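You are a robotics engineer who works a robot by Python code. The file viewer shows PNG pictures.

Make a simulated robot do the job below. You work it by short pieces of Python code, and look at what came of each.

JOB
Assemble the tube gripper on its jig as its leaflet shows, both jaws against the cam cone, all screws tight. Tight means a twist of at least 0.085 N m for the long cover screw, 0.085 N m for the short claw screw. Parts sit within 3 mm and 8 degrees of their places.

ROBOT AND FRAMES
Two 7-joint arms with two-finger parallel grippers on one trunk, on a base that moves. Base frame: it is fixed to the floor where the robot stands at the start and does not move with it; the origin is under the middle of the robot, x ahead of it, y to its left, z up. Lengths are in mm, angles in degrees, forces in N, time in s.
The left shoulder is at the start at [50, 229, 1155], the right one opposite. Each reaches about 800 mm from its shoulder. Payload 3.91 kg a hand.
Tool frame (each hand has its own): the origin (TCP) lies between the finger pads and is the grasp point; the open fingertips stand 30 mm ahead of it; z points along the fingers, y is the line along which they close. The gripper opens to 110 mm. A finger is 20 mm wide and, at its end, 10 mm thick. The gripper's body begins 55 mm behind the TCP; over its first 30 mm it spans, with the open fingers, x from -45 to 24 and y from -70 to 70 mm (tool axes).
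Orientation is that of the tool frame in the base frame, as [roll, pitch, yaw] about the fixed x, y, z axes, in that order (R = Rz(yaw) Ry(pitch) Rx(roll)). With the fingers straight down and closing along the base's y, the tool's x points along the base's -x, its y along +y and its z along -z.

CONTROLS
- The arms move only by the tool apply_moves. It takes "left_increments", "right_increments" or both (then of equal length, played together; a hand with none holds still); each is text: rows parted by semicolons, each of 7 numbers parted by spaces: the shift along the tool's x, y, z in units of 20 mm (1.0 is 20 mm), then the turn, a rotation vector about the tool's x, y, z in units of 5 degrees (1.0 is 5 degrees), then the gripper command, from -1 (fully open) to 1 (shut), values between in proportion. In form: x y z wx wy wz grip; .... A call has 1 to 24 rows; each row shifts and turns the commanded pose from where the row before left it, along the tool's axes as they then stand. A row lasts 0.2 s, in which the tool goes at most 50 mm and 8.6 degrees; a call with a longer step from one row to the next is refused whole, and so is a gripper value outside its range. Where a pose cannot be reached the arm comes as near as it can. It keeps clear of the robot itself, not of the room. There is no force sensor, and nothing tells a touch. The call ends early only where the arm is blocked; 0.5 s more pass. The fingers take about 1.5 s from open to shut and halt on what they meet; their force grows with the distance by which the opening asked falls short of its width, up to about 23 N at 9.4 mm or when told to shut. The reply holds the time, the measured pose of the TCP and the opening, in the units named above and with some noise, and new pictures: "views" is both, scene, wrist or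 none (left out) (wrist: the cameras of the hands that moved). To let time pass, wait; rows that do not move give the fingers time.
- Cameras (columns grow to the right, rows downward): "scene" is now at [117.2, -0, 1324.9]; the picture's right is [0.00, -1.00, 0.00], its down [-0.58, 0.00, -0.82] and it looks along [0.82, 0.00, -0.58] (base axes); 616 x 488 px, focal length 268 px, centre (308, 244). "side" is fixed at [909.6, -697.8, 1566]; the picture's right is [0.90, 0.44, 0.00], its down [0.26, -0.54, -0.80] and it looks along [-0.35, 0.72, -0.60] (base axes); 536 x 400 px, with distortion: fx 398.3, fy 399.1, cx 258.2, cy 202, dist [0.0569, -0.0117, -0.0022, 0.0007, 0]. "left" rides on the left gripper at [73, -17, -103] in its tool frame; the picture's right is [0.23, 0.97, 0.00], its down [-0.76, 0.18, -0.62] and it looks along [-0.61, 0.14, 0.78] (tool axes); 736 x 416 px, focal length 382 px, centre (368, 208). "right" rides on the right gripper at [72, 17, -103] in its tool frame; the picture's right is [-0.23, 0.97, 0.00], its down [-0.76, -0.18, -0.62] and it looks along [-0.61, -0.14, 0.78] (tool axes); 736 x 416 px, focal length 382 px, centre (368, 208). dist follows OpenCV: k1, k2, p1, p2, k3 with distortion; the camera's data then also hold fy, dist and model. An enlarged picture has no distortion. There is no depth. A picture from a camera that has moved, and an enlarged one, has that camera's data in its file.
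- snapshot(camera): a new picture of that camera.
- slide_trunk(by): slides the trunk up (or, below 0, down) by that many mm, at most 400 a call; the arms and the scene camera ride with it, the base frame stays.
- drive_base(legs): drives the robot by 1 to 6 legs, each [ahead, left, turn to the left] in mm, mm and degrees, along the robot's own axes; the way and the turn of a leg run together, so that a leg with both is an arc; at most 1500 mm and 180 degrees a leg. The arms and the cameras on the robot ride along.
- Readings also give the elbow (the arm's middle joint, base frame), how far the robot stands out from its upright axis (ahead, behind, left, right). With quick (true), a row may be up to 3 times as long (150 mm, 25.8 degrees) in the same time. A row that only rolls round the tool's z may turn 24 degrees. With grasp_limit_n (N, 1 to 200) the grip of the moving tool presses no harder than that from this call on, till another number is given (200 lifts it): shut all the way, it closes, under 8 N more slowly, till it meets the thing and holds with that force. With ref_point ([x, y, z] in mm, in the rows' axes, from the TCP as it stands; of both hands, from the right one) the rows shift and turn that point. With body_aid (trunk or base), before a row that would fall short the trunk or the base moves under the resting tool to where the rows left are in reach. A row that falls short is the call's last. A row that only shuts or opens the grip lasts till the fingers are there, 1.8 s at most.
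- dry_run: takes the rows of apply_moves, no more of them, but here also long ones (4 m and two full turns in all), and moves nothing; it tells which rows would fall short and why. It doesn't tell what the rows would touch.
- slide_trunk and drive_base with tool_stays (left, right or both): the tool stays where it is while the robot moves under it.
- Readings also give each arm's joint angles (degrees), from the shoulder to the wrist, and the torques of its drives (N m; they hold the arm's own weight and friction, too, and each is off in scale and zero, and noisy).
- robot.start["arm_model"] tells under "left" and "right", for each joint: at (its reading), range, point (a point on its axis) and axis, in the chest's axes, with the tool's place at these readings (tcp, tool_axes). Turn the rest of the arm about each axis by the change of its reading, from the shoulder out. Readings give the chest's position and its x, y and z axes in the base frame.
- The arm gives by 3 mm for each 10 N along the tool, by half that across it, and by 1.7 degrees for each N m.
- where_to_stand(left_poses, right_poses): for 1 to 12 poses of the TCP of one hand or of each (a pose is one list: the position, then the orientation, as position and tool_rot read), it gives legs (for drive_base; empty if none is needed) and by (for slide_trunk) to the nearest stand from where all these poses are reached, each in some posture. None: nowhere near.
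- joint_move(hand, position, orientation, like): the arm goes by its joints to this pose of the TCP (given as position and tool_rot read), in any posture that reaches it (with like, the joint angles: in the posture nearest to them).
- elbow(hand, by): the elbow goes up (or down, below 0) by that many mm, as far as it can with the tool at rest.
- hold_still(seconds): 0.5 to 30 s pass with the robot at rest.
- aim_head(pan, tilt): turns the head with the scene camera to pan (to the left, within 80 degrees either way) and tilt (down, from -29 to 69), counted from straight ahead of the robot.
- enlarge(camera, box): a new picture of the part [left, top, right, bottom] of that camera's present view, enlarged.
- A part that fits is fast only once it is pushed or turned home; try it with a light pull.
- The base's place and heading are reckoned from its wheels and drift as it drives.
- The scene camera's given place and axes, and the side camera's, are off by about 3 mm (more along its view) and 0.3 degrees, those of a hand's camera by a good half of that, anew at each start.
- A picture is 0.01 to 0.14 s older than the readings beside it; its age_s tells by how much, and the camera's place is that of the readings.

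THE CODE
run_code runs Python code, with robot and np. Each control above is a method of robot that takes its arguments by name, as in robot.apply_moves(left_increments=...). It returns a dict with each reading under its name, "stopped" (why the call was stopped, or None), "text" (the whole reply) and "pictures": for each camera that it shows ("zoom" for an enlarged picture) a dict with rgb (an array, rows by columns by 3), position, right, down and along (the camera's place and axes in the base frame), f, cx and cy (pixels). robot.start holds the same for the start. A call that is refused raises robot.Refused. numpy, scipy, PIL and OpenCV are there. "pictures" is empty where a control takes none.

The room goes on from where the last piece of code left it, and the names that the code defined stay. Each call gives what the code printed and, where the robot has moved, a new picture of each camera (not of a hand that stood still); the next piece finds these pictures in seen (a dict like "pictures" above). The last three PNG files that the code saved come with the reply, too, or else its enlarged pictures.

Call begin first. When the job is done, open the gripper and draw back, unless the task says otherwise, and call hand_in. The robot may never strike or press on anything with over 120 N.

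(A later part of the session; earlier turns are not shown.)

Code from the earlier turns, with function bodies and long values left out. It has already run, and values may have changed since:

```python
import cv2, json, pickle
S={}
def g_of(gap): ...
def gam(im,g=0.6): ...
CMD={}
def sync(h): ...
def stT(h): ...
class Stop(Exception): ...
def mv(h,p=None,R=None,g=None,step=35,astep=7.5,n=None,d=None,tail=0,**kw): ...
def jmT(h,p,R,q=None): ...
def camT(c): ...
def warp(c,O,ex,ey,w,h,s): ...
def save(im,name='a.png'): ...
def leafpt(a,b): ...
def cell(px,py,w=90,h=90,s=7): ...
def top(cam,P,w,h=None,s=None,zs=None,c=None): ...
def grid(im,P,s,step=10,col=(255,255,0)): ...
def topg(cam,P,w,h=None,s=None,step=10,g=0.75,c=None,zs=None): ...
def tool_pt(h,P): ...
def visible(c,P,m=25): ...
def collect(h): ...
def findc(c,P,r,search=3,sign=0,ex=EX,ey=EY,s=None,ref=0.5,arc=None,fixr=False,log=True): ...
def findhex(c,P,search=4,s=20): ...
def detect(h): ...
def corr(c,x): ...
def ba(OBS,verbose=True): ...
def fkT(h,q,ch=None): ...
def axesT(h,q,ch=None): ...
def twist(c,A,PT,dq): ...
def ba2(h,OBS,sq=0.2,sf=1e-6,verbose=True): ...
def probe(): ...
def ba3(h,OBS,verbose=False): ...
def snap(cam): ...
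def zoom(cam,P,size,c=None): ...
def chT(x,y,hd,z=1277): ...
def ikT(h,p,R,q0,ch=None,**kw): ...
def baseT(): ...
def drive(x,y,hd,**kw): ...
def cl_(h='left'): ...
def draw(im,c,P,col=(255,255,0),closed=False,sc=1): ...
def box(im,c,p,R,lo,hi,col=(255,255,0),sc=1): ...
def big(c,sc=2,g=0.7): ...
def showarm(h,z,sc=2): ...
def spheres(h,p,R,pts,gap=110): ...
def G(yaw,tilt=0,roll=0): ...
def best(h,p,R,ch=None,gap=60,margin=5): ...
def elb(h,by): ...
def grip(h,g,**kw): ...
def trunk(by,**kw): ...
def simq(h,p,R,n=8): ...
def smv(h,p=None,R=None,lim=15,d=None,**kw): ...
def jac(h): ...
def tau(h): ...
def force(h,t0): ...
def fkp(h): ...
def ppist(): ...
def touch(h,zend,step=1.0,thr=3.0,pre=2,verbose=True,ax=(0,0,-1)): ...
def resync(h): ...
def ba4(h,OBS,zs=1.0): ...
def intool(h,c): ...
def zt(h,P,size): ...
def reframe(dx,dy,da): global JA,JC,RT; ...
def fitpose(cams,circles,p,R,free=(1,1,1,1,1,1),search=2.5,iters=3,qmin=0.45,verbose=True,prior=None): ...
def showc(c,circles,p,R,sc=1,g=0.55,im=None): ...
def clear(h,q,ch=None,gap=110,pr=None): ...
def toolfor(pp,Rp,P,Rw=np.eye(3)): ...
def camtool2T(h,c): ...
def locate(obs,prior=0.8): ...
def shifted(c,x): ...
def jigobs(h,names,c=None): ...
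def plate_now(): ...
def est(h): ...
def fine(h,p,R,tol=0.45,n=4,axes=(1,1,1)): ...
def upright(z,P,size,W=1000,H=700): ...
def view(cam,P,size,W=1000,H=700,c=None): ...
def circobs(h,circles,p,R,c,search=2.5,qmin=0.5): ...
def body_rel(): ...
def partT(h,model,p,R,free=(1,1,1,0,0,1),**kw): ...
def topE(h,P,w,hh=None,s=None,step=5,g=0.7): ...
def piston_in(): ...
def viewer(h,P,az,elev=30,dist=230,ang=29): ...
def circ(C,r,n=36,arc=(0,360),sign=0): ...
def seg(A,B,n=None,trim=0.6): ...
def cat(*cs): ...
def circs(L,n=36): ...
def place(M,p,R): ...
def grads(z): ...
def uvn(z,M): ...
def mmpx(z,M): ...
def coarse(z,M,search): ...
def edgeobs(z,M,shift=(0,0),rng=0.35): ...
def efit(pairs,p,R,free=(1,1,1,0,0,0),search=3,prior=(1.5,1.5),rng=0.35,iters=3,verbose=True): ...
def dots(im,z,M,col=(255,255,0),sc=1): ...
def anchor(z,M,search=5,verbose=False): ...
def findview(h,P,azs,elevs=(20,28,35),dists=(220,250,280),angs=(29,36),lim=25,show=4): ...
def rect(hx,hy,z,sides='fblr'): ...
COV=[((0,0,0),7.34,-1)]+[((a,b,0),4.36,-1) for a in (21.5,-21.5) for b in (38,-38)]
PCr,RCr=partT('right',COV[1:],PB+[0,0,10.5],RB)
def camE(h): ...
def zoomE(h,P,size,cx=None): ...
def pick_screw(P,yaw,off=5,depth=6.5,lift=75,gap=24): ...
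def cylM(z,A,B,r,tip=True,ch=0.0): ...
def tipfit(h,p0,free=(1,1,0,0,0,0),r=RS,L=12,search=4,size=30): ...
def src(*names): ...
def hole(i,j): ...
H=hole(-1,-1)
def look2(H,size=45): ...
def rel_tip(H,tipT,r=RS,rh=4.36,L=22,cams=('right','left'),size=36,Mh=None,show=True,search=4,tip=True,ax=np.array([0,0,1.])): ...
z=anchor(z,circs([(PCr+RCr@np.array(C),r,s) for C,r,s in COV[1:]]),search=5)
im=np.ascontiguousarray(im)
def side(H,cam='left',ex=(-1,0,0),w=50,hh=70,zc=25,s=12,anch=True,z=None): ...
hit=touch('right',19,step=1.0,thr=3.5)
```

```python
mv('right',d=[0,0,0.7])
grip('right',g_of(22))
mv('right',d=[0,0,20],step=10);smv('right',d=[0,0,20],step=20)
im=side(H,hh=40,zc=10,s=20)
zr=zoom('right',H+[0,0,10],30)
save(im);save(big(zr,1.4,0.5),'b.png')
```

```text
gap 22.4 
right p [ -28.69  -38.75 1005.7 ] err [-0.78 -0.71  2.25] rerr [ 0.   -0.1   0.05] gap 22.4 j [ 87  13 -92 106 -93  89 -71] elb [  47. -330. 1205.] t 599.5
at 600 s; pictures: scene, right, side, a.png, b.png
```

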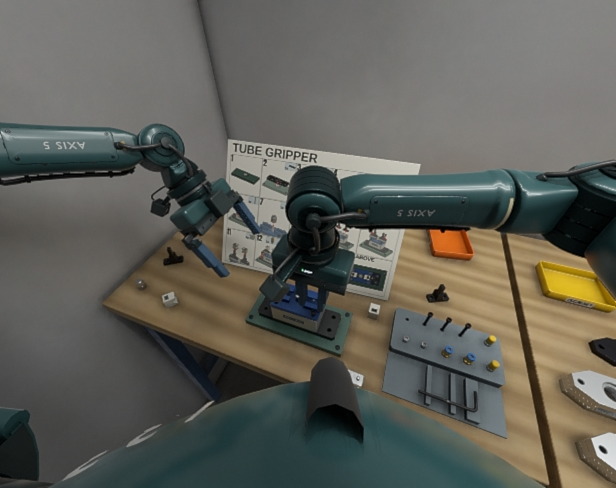

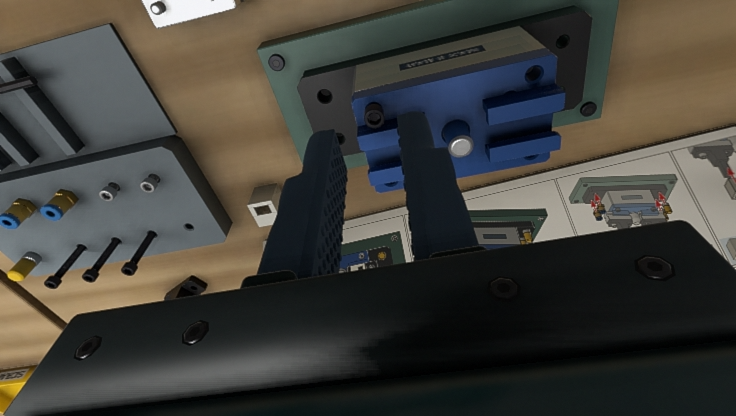

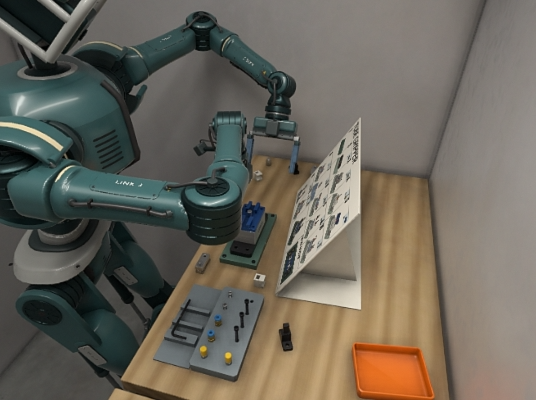

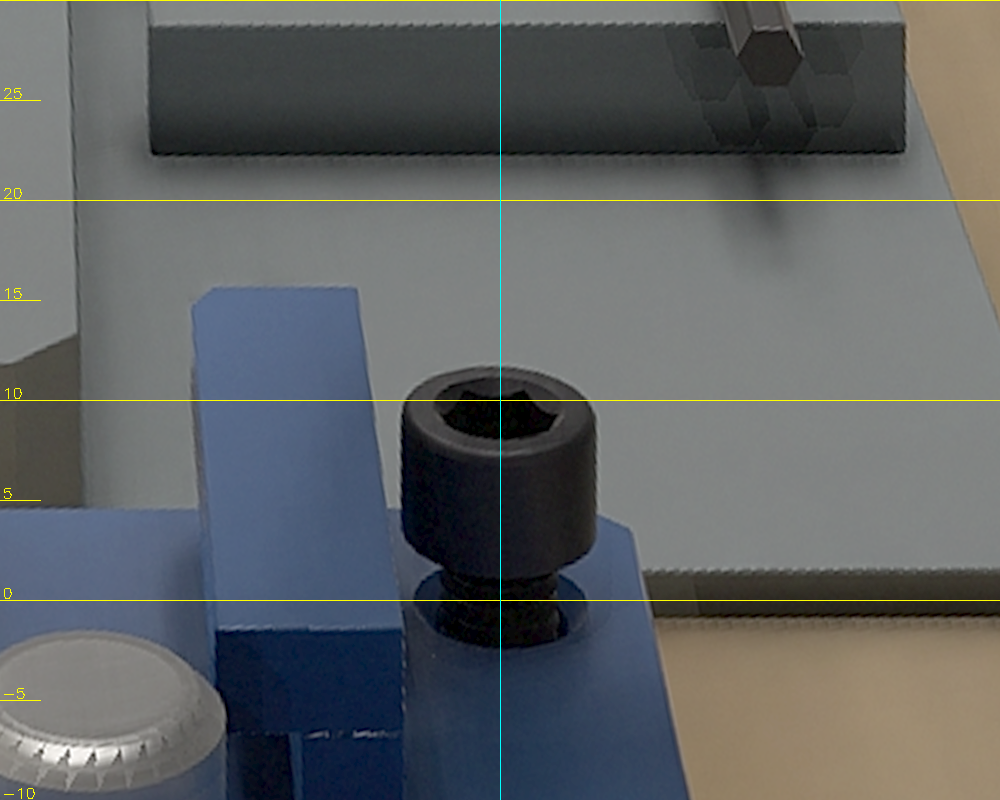

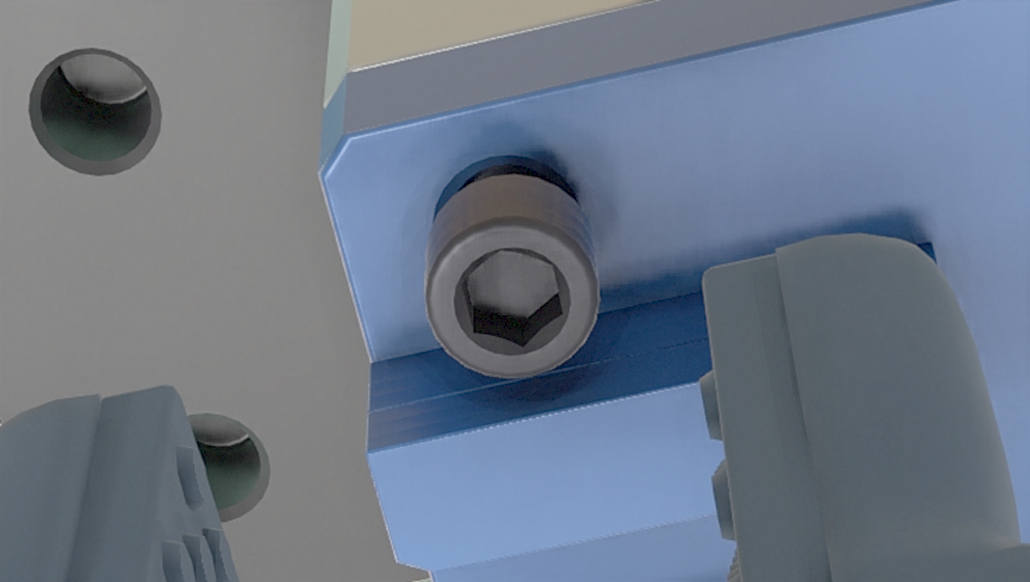

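```python
def fetch(P,off):
    smv('right',[CMD['right'][0][0],CMD['right'][0][1],1010],G(0),step=25)
    smv('right',[P[0]-off,P[1],1000],G(0),step=35)
    hp=pick_screw(P,0,off=off,lift=80);print('head in tool',hp,'gap',S['right_finger_gap'])
    return hp
def hover(H,tp,dz=3):
    R=G(0);pg=H-R@tp
    smv('right',[CMD['right'][0][0],CMD['right'][0][1],1040],R,step=25)
    smv('right',[pg[0],pg[1],1040],R,step=30)
    fine('right',[pg[0],pg[1],1040],R,tol=0.8,n=1)
    mv('right',d=[0,0,pg[2]+dz-1040],step=10,tail=1)
    pe,Re=est('right');t=pe+Re@tp;print('tip est',t-H);return t
hp=fetch(np.array([70.5,-248,914.]),-5)
tp=np.array([hp[0],0,hp[2]+61])
p,z,M=tipfit('right',tp);tp=p
H=hole(1,-1);t=hover(H,tp)
p=rel_tip(H,t,tip=False,L=20)
```

```text
right p [ -29.77  -37.26 1011.8 ] err [-1.86  0.78  1.8 ] rerr [-0.   -0.1  -0.05] gap 22.4 j [ 88  13 -91 106 -92  89 -71] elb [  48. -330. 1205.] t 600.1 
right p [  74.42 -249.6  1003.4 ] err [-1.08 -1.6   3.4 ] rerr [ 0.1  -0.1  -0.15] gap 22.4 j [  86   54  -91  116  -94   87 -102] elb [  -5. -538. 1210.] t 602.0 
gap 24.6 
right p [  75.83 -249.62  972.3 ] err [ 0.33 -1.62  4.8 ] rerr [-0.   -0.1  -0.05] gap 24.6 j [  83   53  -93  115  -98   84 -102] elb [  -2. -533. 1197.] t 604.1 
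fine right err [ 0.51 -0.26 -0.58] [-0.07 -0.2  -0.03]
efit [  69.84 -248.25  914.  ] [0. 0. 0.] q 0.85
at [ 0.26 -0.76  0.26]
gap 8.3 
right p [  73.65 -248.06 1017.9 ] err [-0.11  0.48  2.49] rerr [ 0.1  -0.1  -0.05] gap 8.3 j [  87   54  -89  117  -93   89 -101] elb [  -2. -538. 1210.] t 610.5 
head in tool [ 5.37  0.65 23.75] gap 8.3
efit [ 3.93  0.15 84.75] [0. 0. 0.] q 0.78
right p [  74.45 -248.79 1041.9 ] err [ 0.68 -0.25  1.9 ] rerr [-0.   -0.2  -0.15] gap 8.3 j [  88   54  -88  117  -90   92 -101] elb [  -2. -538. 1222.] t 611.2 
right p [  24.46  -36.28 1042.3 ] err [-1.16  2.04  2.3 ] rerr [-0.   -0.2  -0.15] gap 8.3 j [ 90  14 -88  97 -90  92 -82] elb [  49. -337. 1222.] t 613.3 
fine right err [ 0.28 -1.12 -0.45] [ 0.01 -0.14 -0.01]
tip est [ 1.25 -2.8   3.85]
right shift [ 0.25  0.85 -0.83] q 0.62
left shift [1.08 3.13 0.75] q 0.94
efit [ 22.75 -40.02 934.38] [0. 0. 0.] q 0.84
tip-H [ 1.07 -1.85  3.85]
at 615 s; pictures: scene, right, side, a.png
```

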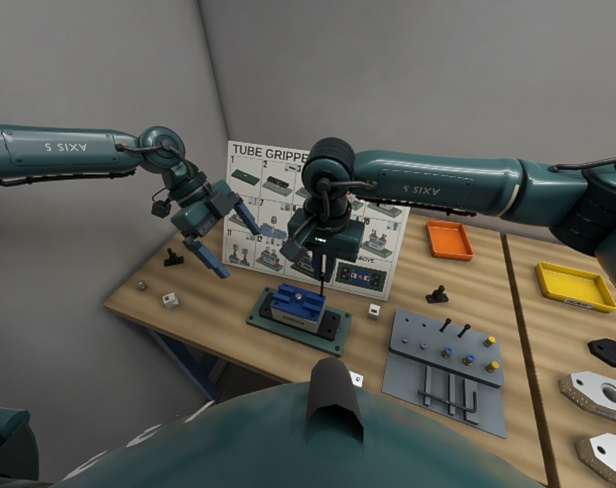

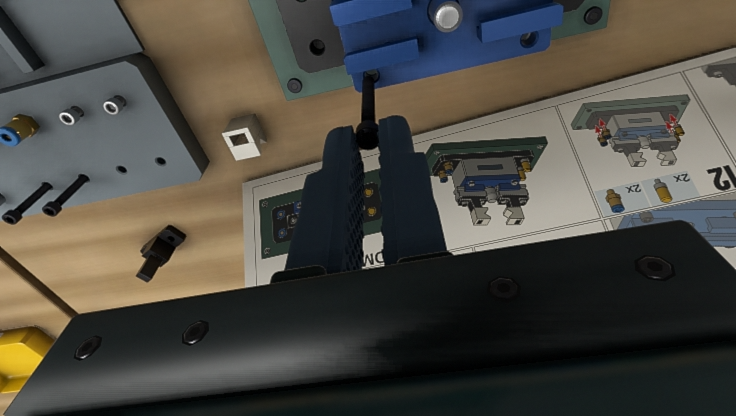

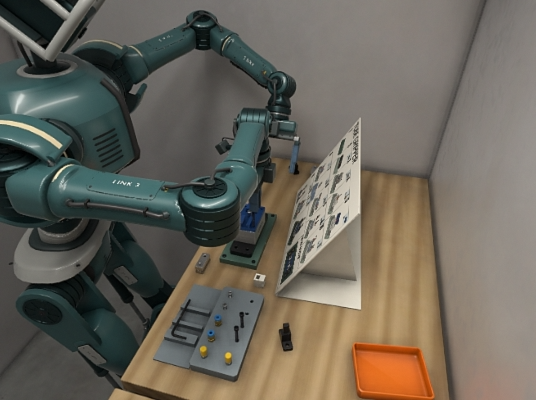

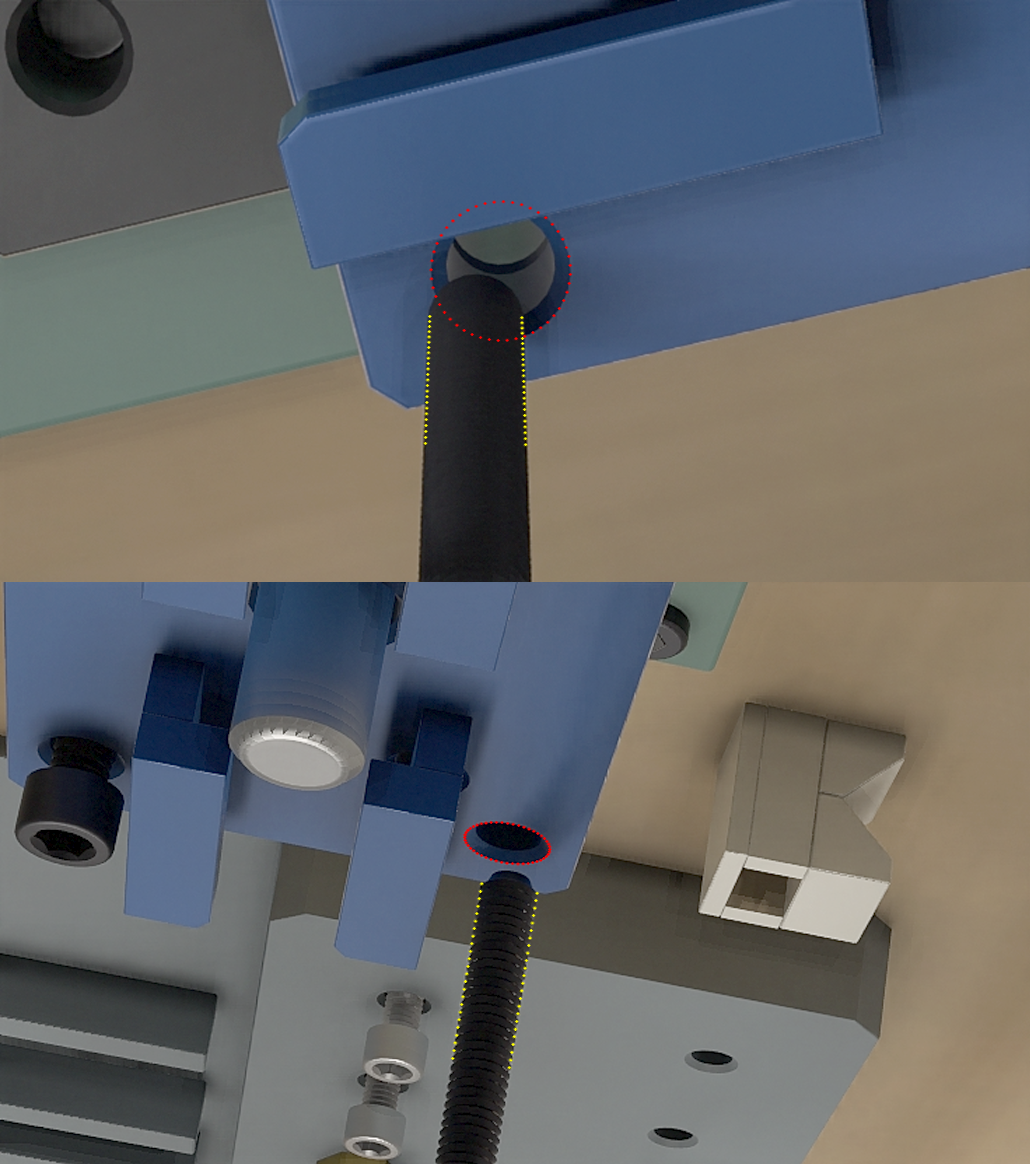

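```python
def align(H,p,tp,n=3,tol=0.5,**kw):
    for i in range(n):
        e=(H-p)*[1,1,0]
        if np.linalg.norm(e)<tol: break
        mv('right',d=e,tail=1);p=rel_tip(H,p+e,tip=False,L=20,**kw)
    return p
def sink(H,p):
    h0=p[2]-H[2]
    hit=touch('right',h0+5,step=1.25,thr=4)
    if hit: return False
    if touch('right',12,step=2,thr=4): return False
    if touch('right',28,step=3.5,thr=5): return False
    hit=touch('right',10,step=1,thr=3.2);print('TCP over cover',est('right')[0]-H);return hit
p=align(H,p,tp)
ok=sink(H,p);print(ok)
save(side(H),'b.png')
```

```text
right shift [ 0.25 -0.04  0.22] q 0.65
left shift [1.1  2.98 0.67] q 0.90
efit [ 22.03 -38.27 934.38] [0. 0. 0.] q 0.70
tip-H [ 0.34 -0.1   3.85]
touch False cmd [  25.25  -38.05 1006.17] fk [  25.77  -38.91 1008.98] F [ 0.6 -0.3  0.4  0.8  0.6 -0.2  0.1  0.4]
touch False cmd [ 25.25 -38.05 994.17] fk [ 24.58 -38.83 996.98] F [ 0.  -0.6 -0.8 -0.1 -0.2 -0.1]
touch False cmd [ 25.25 -38.05 966.17] fk [ 25.44 -38.3  968.37] F [ 0.6  0.6 -0.2 -0.3 -0.5 -0.7 -0.5 -0.9]
touch True cmd [ 25.25 -38.05 961.17] fk [ 25.49 -38.7  966.16] F [-0.2 -0.5  0.8  2.8  5.4]
TCP over cover [ 4.39  0.11 35.17]
True
at 629 s; pictures: scene, right, side, a.png, b.png
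```

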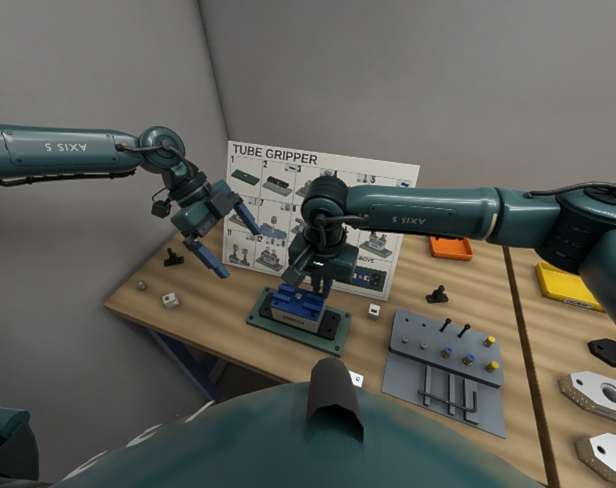

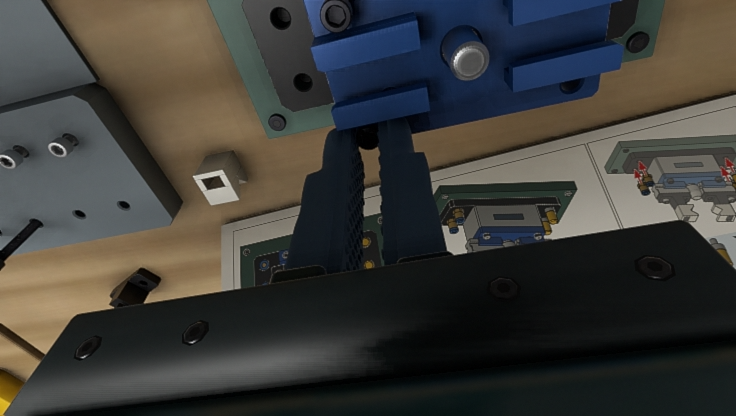

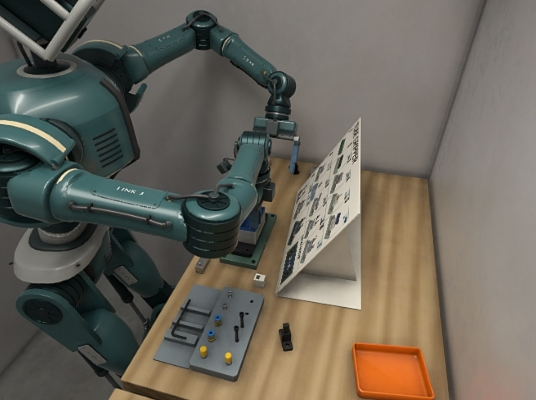

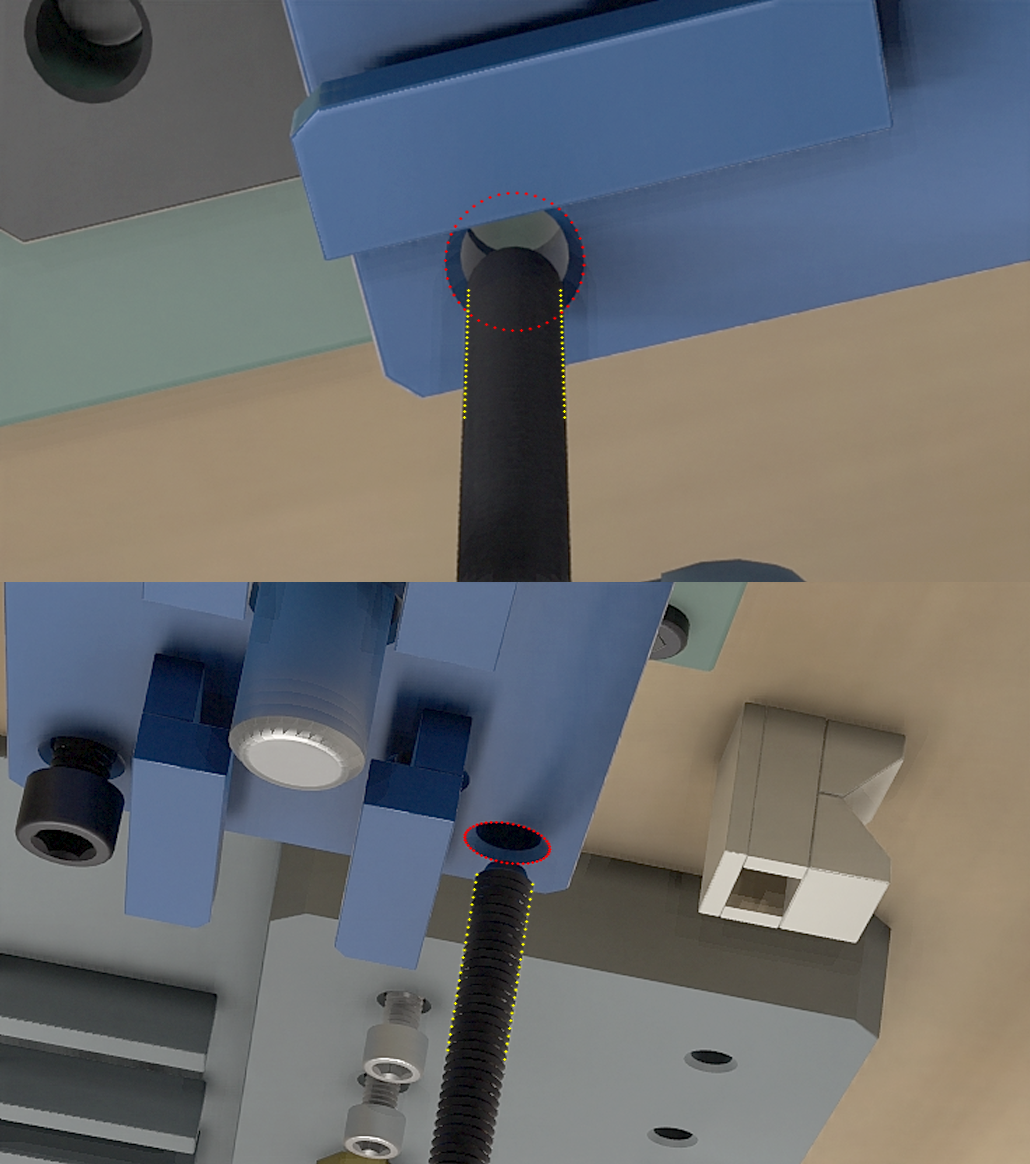

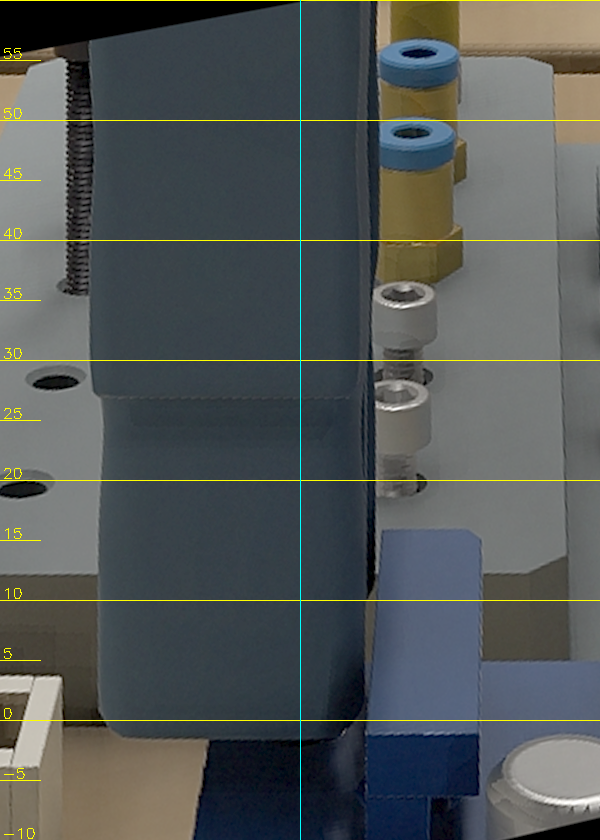

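```python
def letgo():
    mv('right',d=[0,0,1.0]);grip('right',g_of(22));mv('right',d=[0,0,20],step=10);smv('right',d=[0,0,25],step=20)
letgo()
save(side(H,hh=40,zc=10,s=20),'b.png')
for P in ([-26.5,38,1040],[26.5,38,1040],[-26.5,38,965],[26.5,38,965]):
    print(simq('right',P,G(0)))
hp=fetch(np.array([70,-282,914.]),5)
tp=np.array([hp[0],0,hp[2]+61])
p,z,M=tipfit('right',tp);tp=p
```

```text
gap 22.4 
right p [  25.36  -38.25 1010.1 ] err [ 0.11 -0.2   2.93] rerr [-0.02 -0.4  -0.13] gap 22.4 j [ 87  15 -90  97 -93  90 -82] elb [  47. -338. 1203.] t 631.5 
(array([ 89.5 ,  -0.84, -87.86,  88.14, -90.56,  92.13, -75.34]), np.float64(0.0004578068859223697), {'leaf': (128, 'fing'), 'wallL': (342, 'body'), 'wallB': (365, 'upper'), 'other': (32, 'body/back')})
(array([ 89.67,   0.21, -87.94,  79.38, -90.7 ,  91.97, -85.15]), np.float64(0.0007521895222863906), {'leaf': (122, 'fing'), 'wallL': (342, 'body'), 'wallB': (365, 'upper'), 'other': (32, 'body/back')})
(array([ 82.29,  -1.03, -93.69,  86.81, -97.51,  86.06, -75.96]), np.float64(0.0004085521255363656), {'leaf': (123, 'fing'), 'wallL': (342, 'body'), 'wallB': (366, 'upper'), 'other': (24, 'body/fing')})
(array([ 82.68,  -0.11, -93.02,  78.  , -96.55,  85.57, -85.75]), np.float64(0.0007280084452871527), {'leaf': (95, 'fing'), 'wallL': (342, 'body'), 'wallB': (366, 'upper'), 'other': (37, 'body/fing')})
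right p [  25.92  -37.93 1011.8 ] err [0.67 0.12 1.8 ] rerr [-0.   -0.1  -0.05] gap 22.4 j [ 87  14 -90  97 -93  90 -82] elb [  49. -338. 1207.] t 632.2 
right p [  66.55 -281.86 1002.7 ] err [1.55 0.14 2.7 ] rerr [ 0.1  -0.2  -0.05] gap 22.4 j [  87   60  -91  120  -94   87 -104] elb [ -30. -563. 1210.] t 634.2 
gap 24.4 
right p [  65.25 -281.76  970.2 ] err [0.25 0.24 2.7 ] rerr [ 0.1  -0.1  -0.05] gap 24.4 j [  83   60  -93  120  -98   84 -104] elb [ -27. -566. 1197.] t 636.3 
fine right err [ 0.04 -0.17  0.04] [-0.02 -0.14  0.01]
efit [  69.78 -283.3   914.  ] [0. 0. 0.] q 1.00
at [0.41 0.29 0.83]
gap 8.1 
right p [  62.6  -281.84 1018.3 ] err [-1.12  0.03  3.  ] rerr [ 0.1  -0.2  -0.05] gap 8.1 j [  87   61  -88  121  -92   90 -104] elb [ -27. -568. 1208.] t 642.0 
head in tool [-4.71 -0.23 24.09] gap 8.1
efit [-5.62  0.15 85.09] [0. 0. 0.] q 0.93
at 642 s; pictures: scene, right, side, b.png
```

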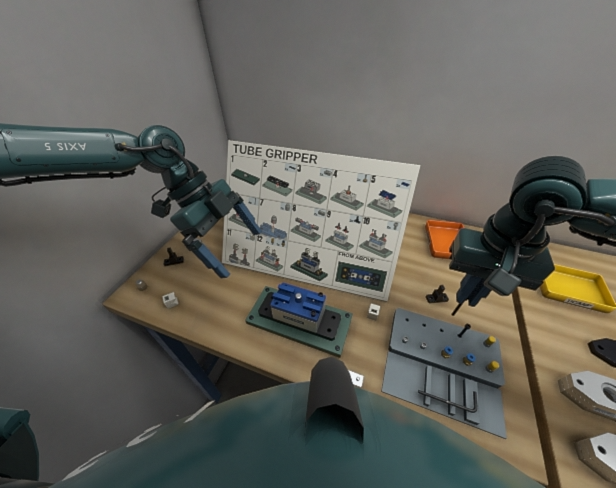

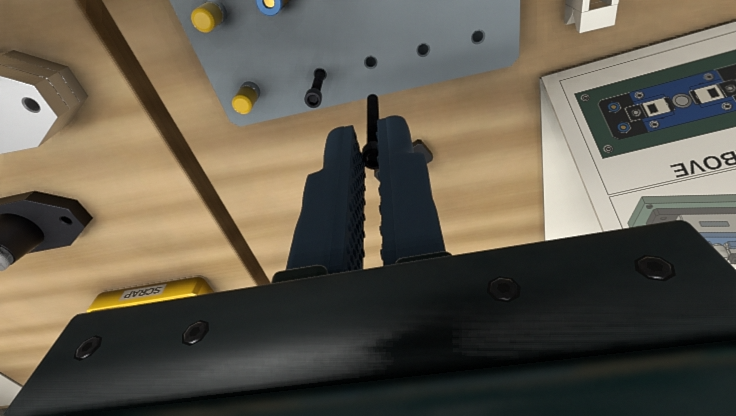

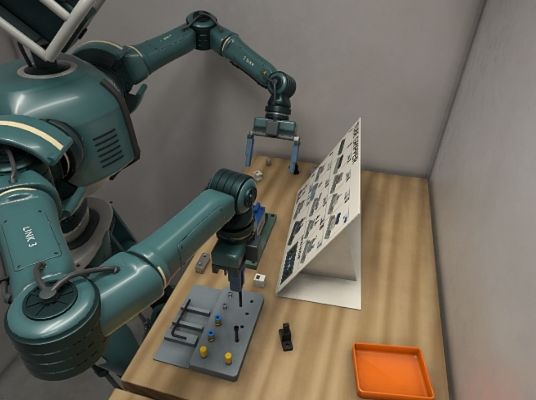

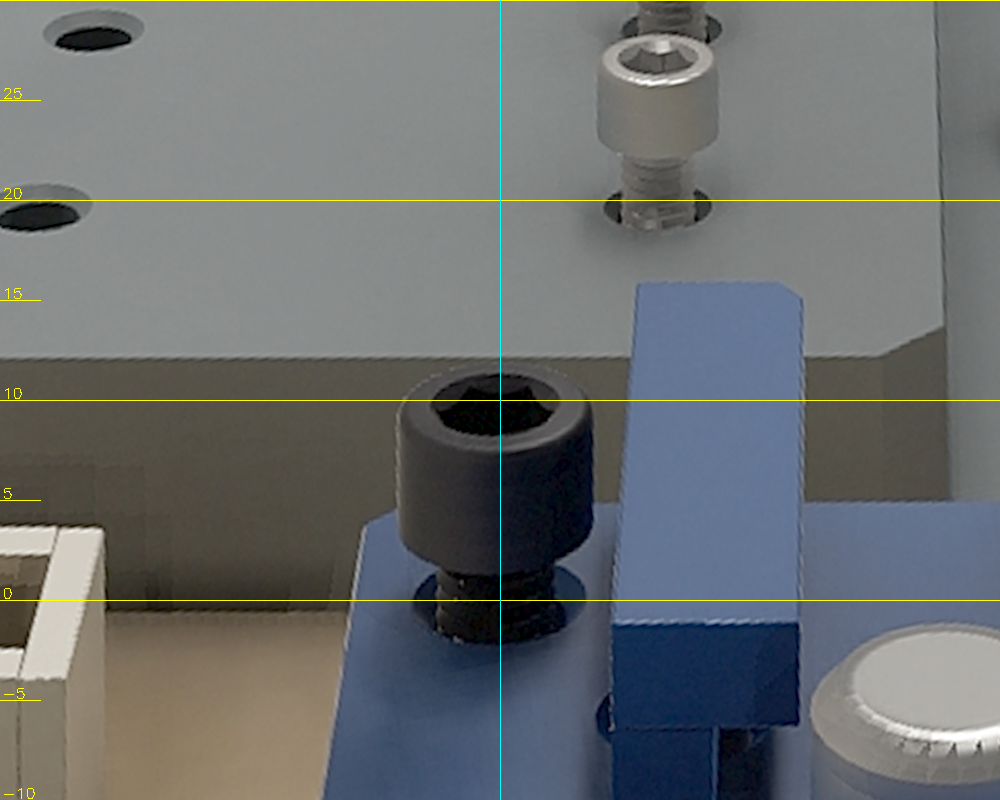

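```python
H=hole(-1,1);t=hover(H,tp,dz=4)
p=rel_tip(H,t,tip=False,L=20)
p=align(H,p,tp)
```

```text
right p [  64.85 -281.69 1043.1 ] err [1.13 0.18 3.1 ] rerr [ 0.1  -0.2  -0.05] gap 8.1 j [  92   61  -89  121  -88   92 -104] elb [ -25. -567. 1222.] t 642.7 
right p [ -27.05   37.64 1043.4 ] err [0.82 0.5  3.4 ] rerr [-0.   -0.2  -0.05] gap 8.1 j [ 90  -1 -89  89 -90  91 -75] elb [  31. -257. 1226.] t 645.6 
    {'leaf': (179, 'fing'), 'wallL': (342, 'body'), 'wallB': (381, 'upper'), 'other': (33, 'body/back')}
fine right err [-0.13 -1.27 -0.15] [ 0.01 -0.16  0.06]
tip est [ 0.38 -1.31  3.69]
right shift [-0.38 -0.61 -0.26] q 0.83
left shift [0.02 0.25 0.22] q 0.88
efit [-22.35  35.4  934.22] [0. 0. 0.] q 0.78
tip-H [-0.09 -1.89  3.69]
right shift [-0.81 -0.35  0.45] q 0.92
left shift [-0.01  0.27  0.26] q 0.88
efit [-22.37  37.78 934.22] [0. 0. 0.] q 0.61
tip-H [-0.11  0.49  3.69]
right shift [-0.78 -0.35 -0.13] q 0.83
left shift [0.03 0.55 0.47] q 0.88
efit [-22.42  37.39 934.22] [0. 0. 0.] q 0.67
tip-H [-0.16  0.11  3.69]
at 648 s; pictures: scene, right, side, a.png
```

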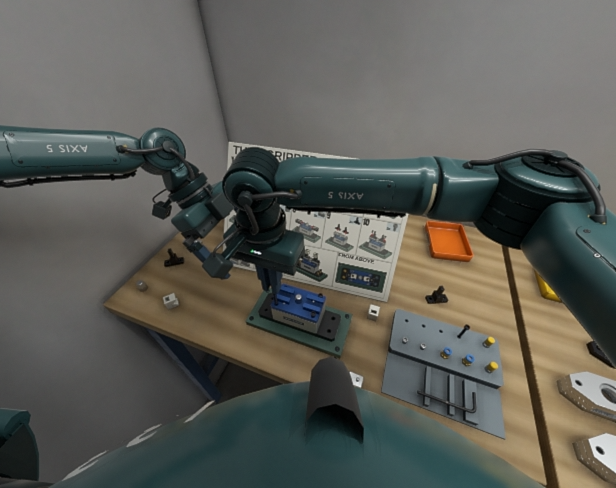

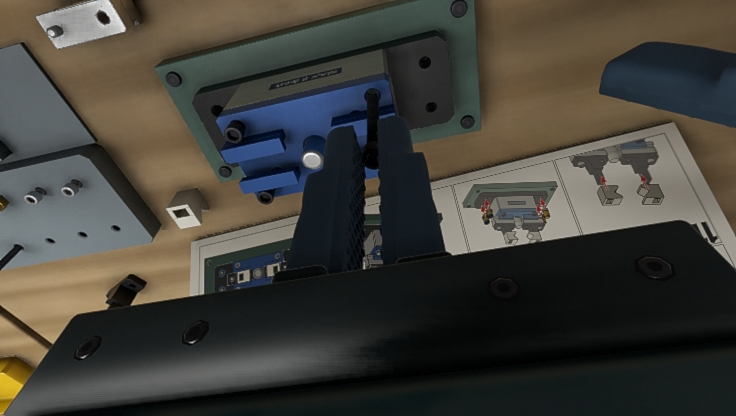

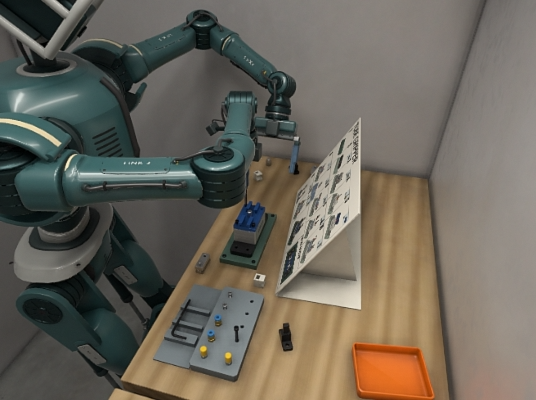

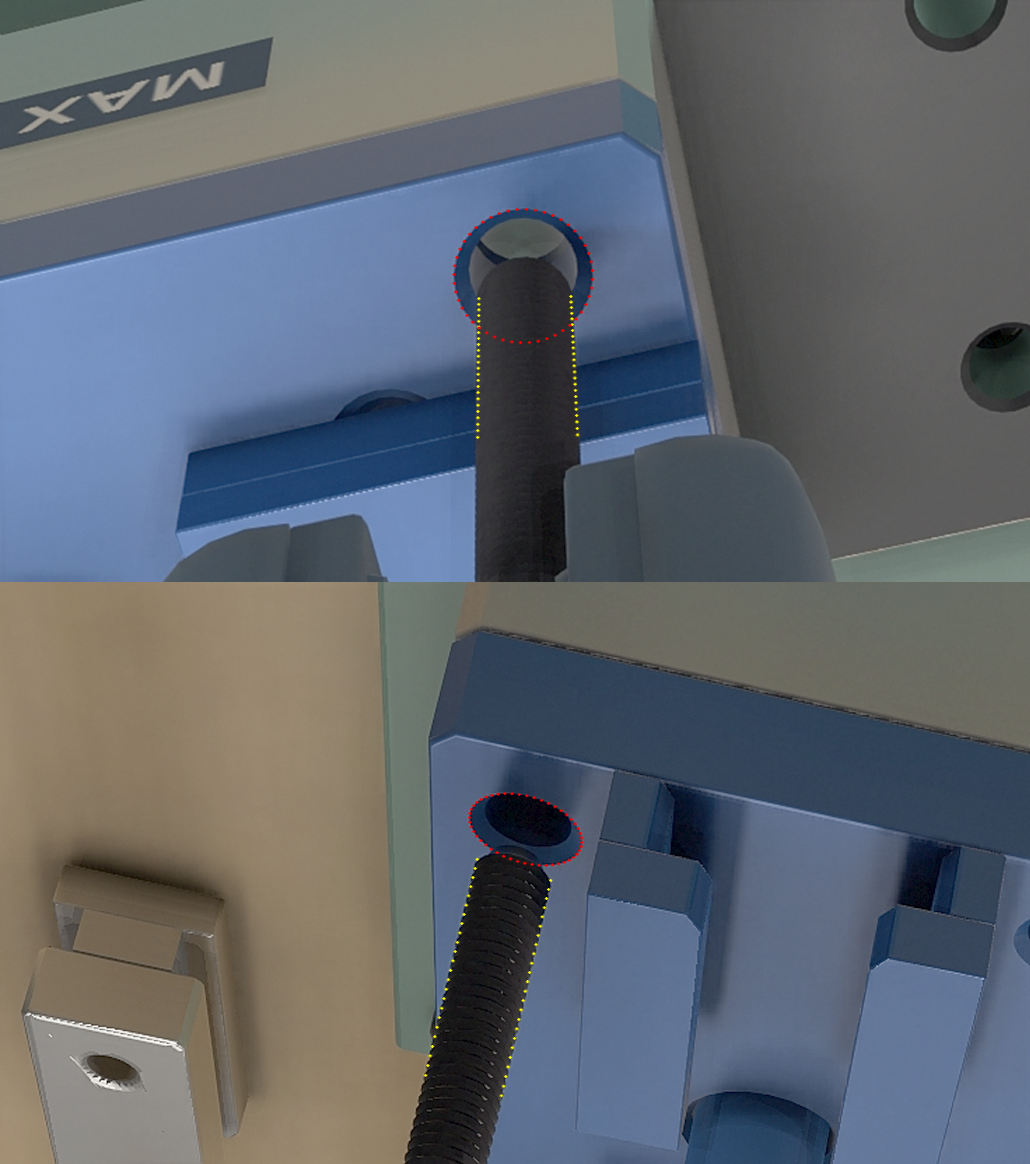

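```python
ok=sink(H,p);print(ok)
d=est('right')[0]-H
if ok and d[2]<37:
    letgo()
    save(side(H,hh=40,zc=10,s=20),'b.png')
    hp=fetch(np.array([69.7,-317.5,914.]),-5)
    tp=np.array([hp[0],0,hp[2]+61])
    p,z,M=tipfit('right',tp);tp=p
    H=hole(1,1);t=hover(H,tp,dz=4)
    p=rel_tip(H,t,tip=False,L=20)
    p=align(H,p,tp)
```

```text
touch False cmd [ -28.75   37.87 1007.86] fk [ -27.25   38.31 1010.75] F [1.  0.5 0.6 0.5 0.4 0.5 1.3]
touch False cmd [-28.75  37.87 995.86] fk [-28.22  37.81 998.81] F [-1.4 -0.6 -1.2 -0.4 -1.5 -0.8]
touch False cmd [-28.75  37.87 967.86] fk [-27.44  38.47 970.12] F [-0.5 -0.4 -0.2 -0.3 -1.2 -0.4 -0.8 -0.2]
touch True cmd [-28.75  37.87 962.86] fk [-27.5   38.19 966.31] F [ 0.5 -0.6 -1.   0.2  3.5]
TCP over cover [-5.12  0.27 35.52]
True
gap 21.8 
right p [ -28.19   37.52 1011.  ] err [ 0.56 -0.35  2.14] rerr [-0.14 -0.37 -0.05] gap 21.8 j [ 88  -1 -92  88 -92  89 -75] elb [  30. -257. 1210.] t 663.9 
    {'leaf': (164, 'fing'), 'wallL': (342, 'body'), 'wallB': (381, 'upper'), 'other': (33, 'body/back')}
right p [ -28.11   38.01 1012.1 ] err [0.64 0.15 2.1 ] rerr [-0.   -0.2  -0.05] gap 21.8 j [ 88  -1 -91  88 -92  89 -75] elb [  30. -257. 1210.] t 664.4 
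    {'leaf': (165, 'fing'), 'wallL': (342, 'body'), 'wallB': (381, 'upper'), 'other': (32, 'body/back')}
right p [  76.34 -320.18 1002.2 ] err [ 1.64 -2.68  2.2 ] rerr [ 0.1  -0.1  -0.05] gap 21.8 j [  86   67  -91  120  -94   86 -111] elb [ -49. -590. 1213.] t 667.1 
gap 24.0 
right p [  75.15 -318.77  970.6 ] err [ 0.45 -1.27  3.1 ] rerr [-0.   -0.1  -0.05] gap 24.0 j [  83   66  -94  119  -98   82 -111] elb [ -48. -589. 1203.] t 669.0 
fine right err [-0.26  0.98 -0.07] [-0.09 -0.11 -0.04]
efit [  68.96 -316.34  914.  ] [0. 0. 0.] q 0.86
at [0.02 0.43 0.57]
gap 8.5 
right p [  74.76 -314.86 1018.5 ] err [1.22 1.02 3.86] rerr [-0.04 -0.38 -0.  ] gap 8.5 j [  88   66  -89  120  -92   89 -110] elb [ -49. -587. 1213.] t 675.4 
head in tool [ 5.13 -0.39 23.93] gap 8.5
efit [ 3.21 -0.19 84.93] [0. 0. 0.] q 0.72
right p [  74.94 -314.99 1043.1 ] err [1.4  0.89 3.1 ] rerr [-0.   -0.2  -0.05] gap 8.5 j [  90   66  -87  120  -88   93 -110] elb [ -48. -589. 1218.] t 676.3 
right p [  25.66   37.35 1041.4 ] err [ 1.7  -0.67  1.4 ] rerr [ 0.1  -0.2  -0.05] gap 8.5 j [ 91   0 -89  80 -90  91 -85] elb [  34. -261. 1228.] t 679.2 
    {'leaf': (132, 'fing'), 'wallL': (344, 'body'), 'wallB': (378, 'upper'), 'other': (34, 'body/back')}
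fine right err [ 0.26 -0.11 -0.81] [-0.04 -0.06 -0.04]
tip est [0.31 1.15 4.22]
right shift [-0.17 -0.39 -0.2 ] q 0.50
left shift [0.58 1.13 0.64] q 0.94
efit [ 20.14  38.77 934.75] [0. 0. 0.] q 0.78
tip-H [-0.6   0.95  4.22]
right shift [-0.27 -0.16 -0.3 ] q 0.58
left shift [0.61 0.94 0.53] q 1.00
efit [ 20.41  37.89 934.75] [0. 0. 0.] q 0.77
tip-H [-0.33  0.07  4.22]
at 682 s; pictures: scene, right, side, b.png, a.png
```

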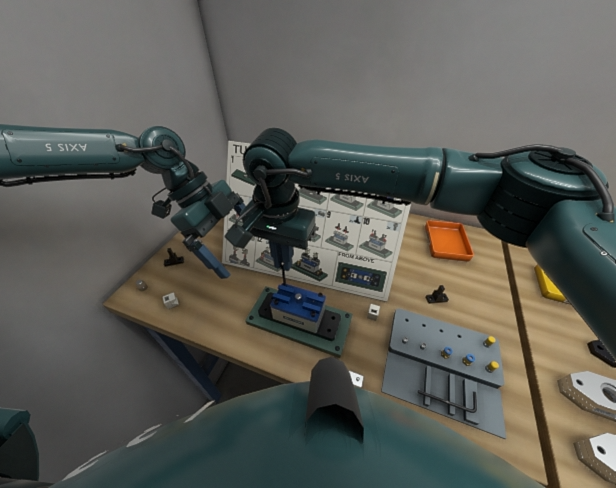

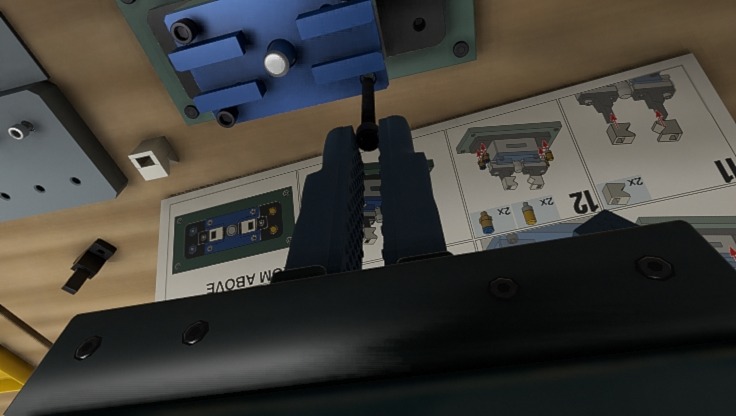

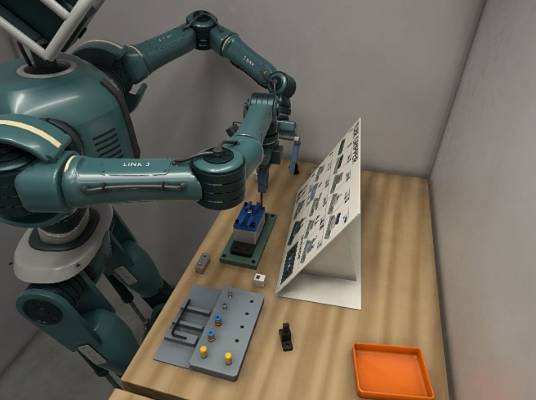

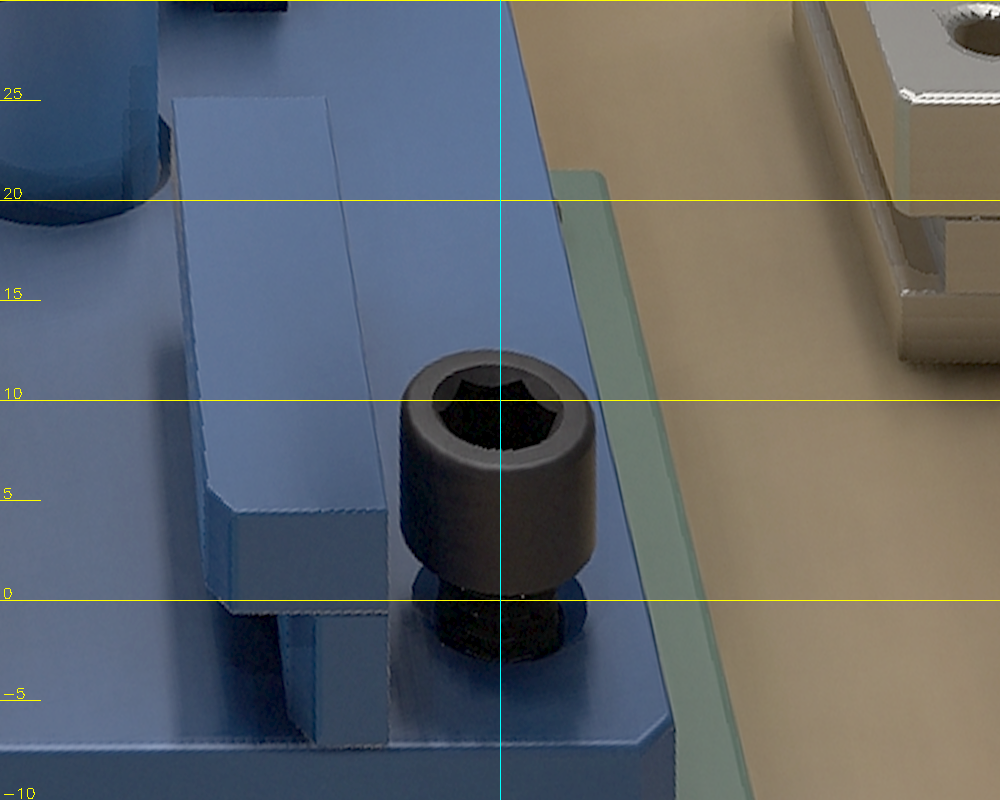

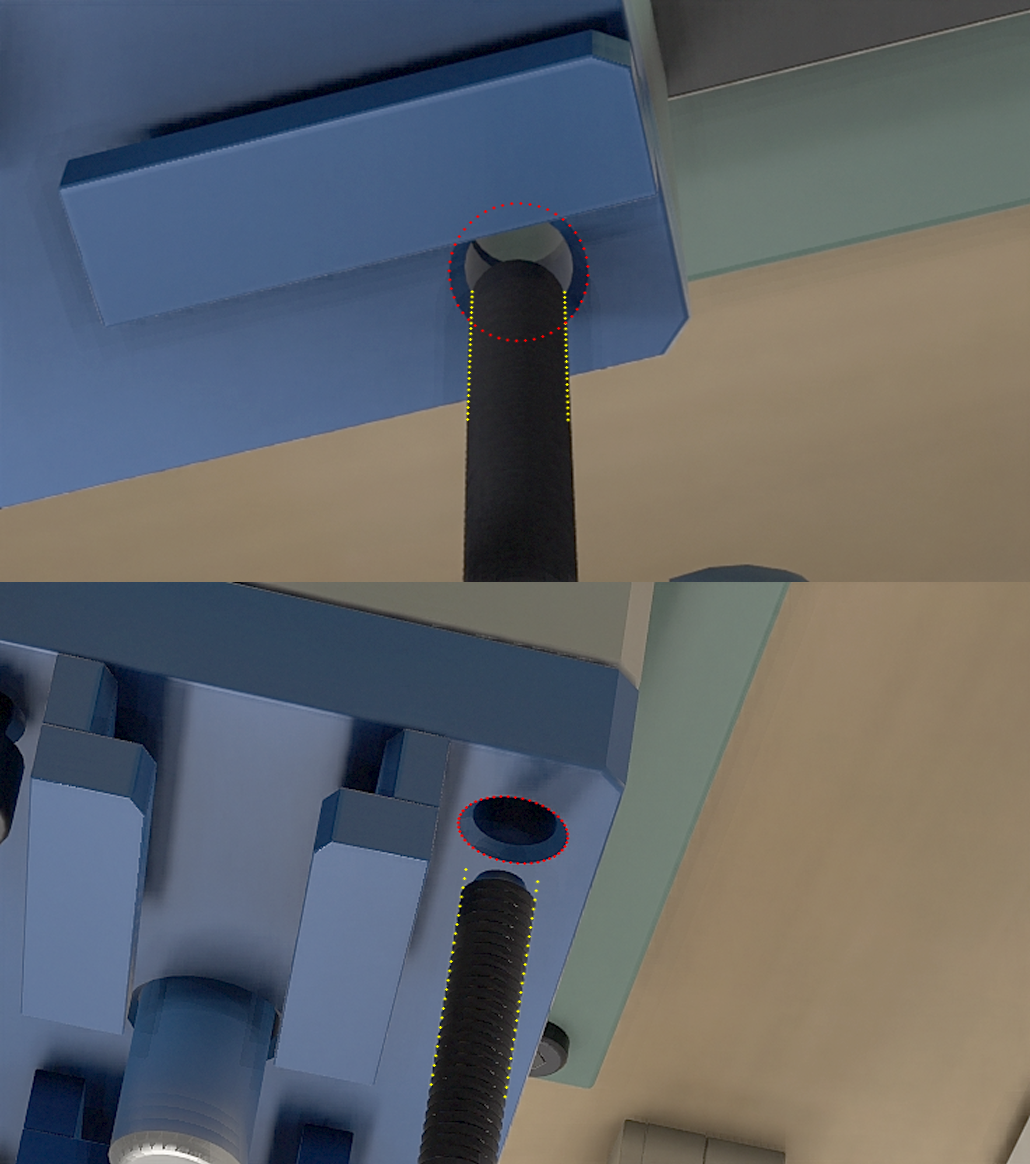

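```python
ok=sink(H,p);print(ok)
d=est('right')[0]-H
if ok and d[2]<37:
    letgo()
    smv('right',[0,-60,1015],G(0),step=25)
    save(view('left',[0,0,935],70)['rgb'],'b.png')
```

```text
touch False cmd [  22.44   38.21 1007.87] fk [  23.97   36.56 1009.82] F [1.2 1.3 1.  0.6 1.1 1.2 1.3 0.3]
touch False cmd [ 22.44  38.21 995.87] fk [ 24.66  36.9  998.75] F [0.9 0.7 0.8 1.4 0.7 1. ]
touch False cmd [ 22.44  38.21 967.87] fk [ 24.23  37.99 971.07] F [ 0.4 -1.5 -1.2 -1.  -0.8  0.6 -0.4 -0.2]
touch True cmd [ 22.44  38.21 963.87] fk [ 24.23  38.27 971.11] F [1.5 4.9 3.4 9.1]
TCP over cover [ 3.34  0.93 41.3 ]
True
at 694 s; pictures: scene, right, side
```

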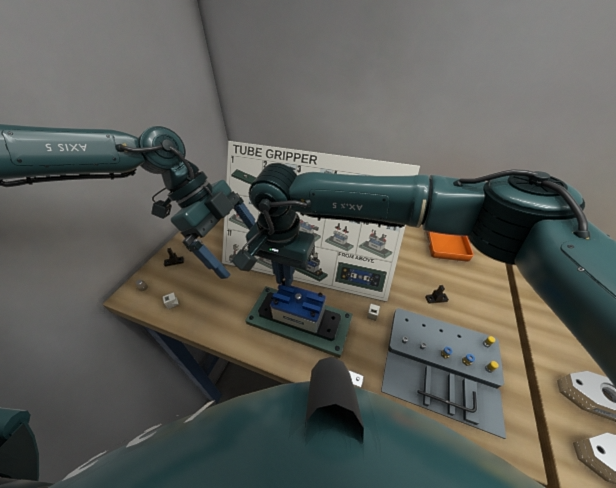

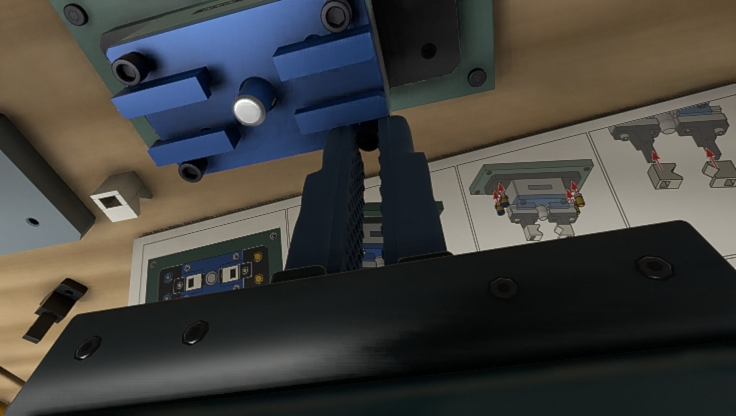

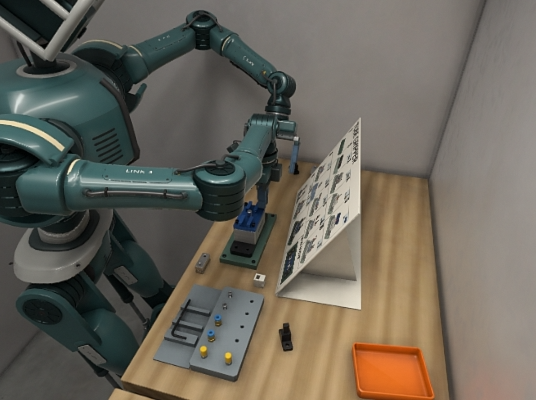

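```python
save(side(H,hh=50,zc=15,s=14),'b.png')
mv('right',d=[0,0,6.5]);mv('right',d=[2,0,0],tail=1);print(est('right')[0]-H)
hit=touch('right',11,step=1,thr=3.2);d=est('right')[0]-H;print(d)
save(side(H,hh=50,zc=15,s=14),'a.png')
```

```text
[ 5.2   0.03 43.28]
touch True cmd [ 24.44  38.21 959.37] fk [ 25.64  37.57 965.26] F [ 0.6  1.1  0.4  0.2 -0.3  0.5  1.  -0.6  1.9  1.2  5.2]
[ 4.97  0.01 34.65]
at 700 s; pictures: scene, right, side, b.png, a.png
```

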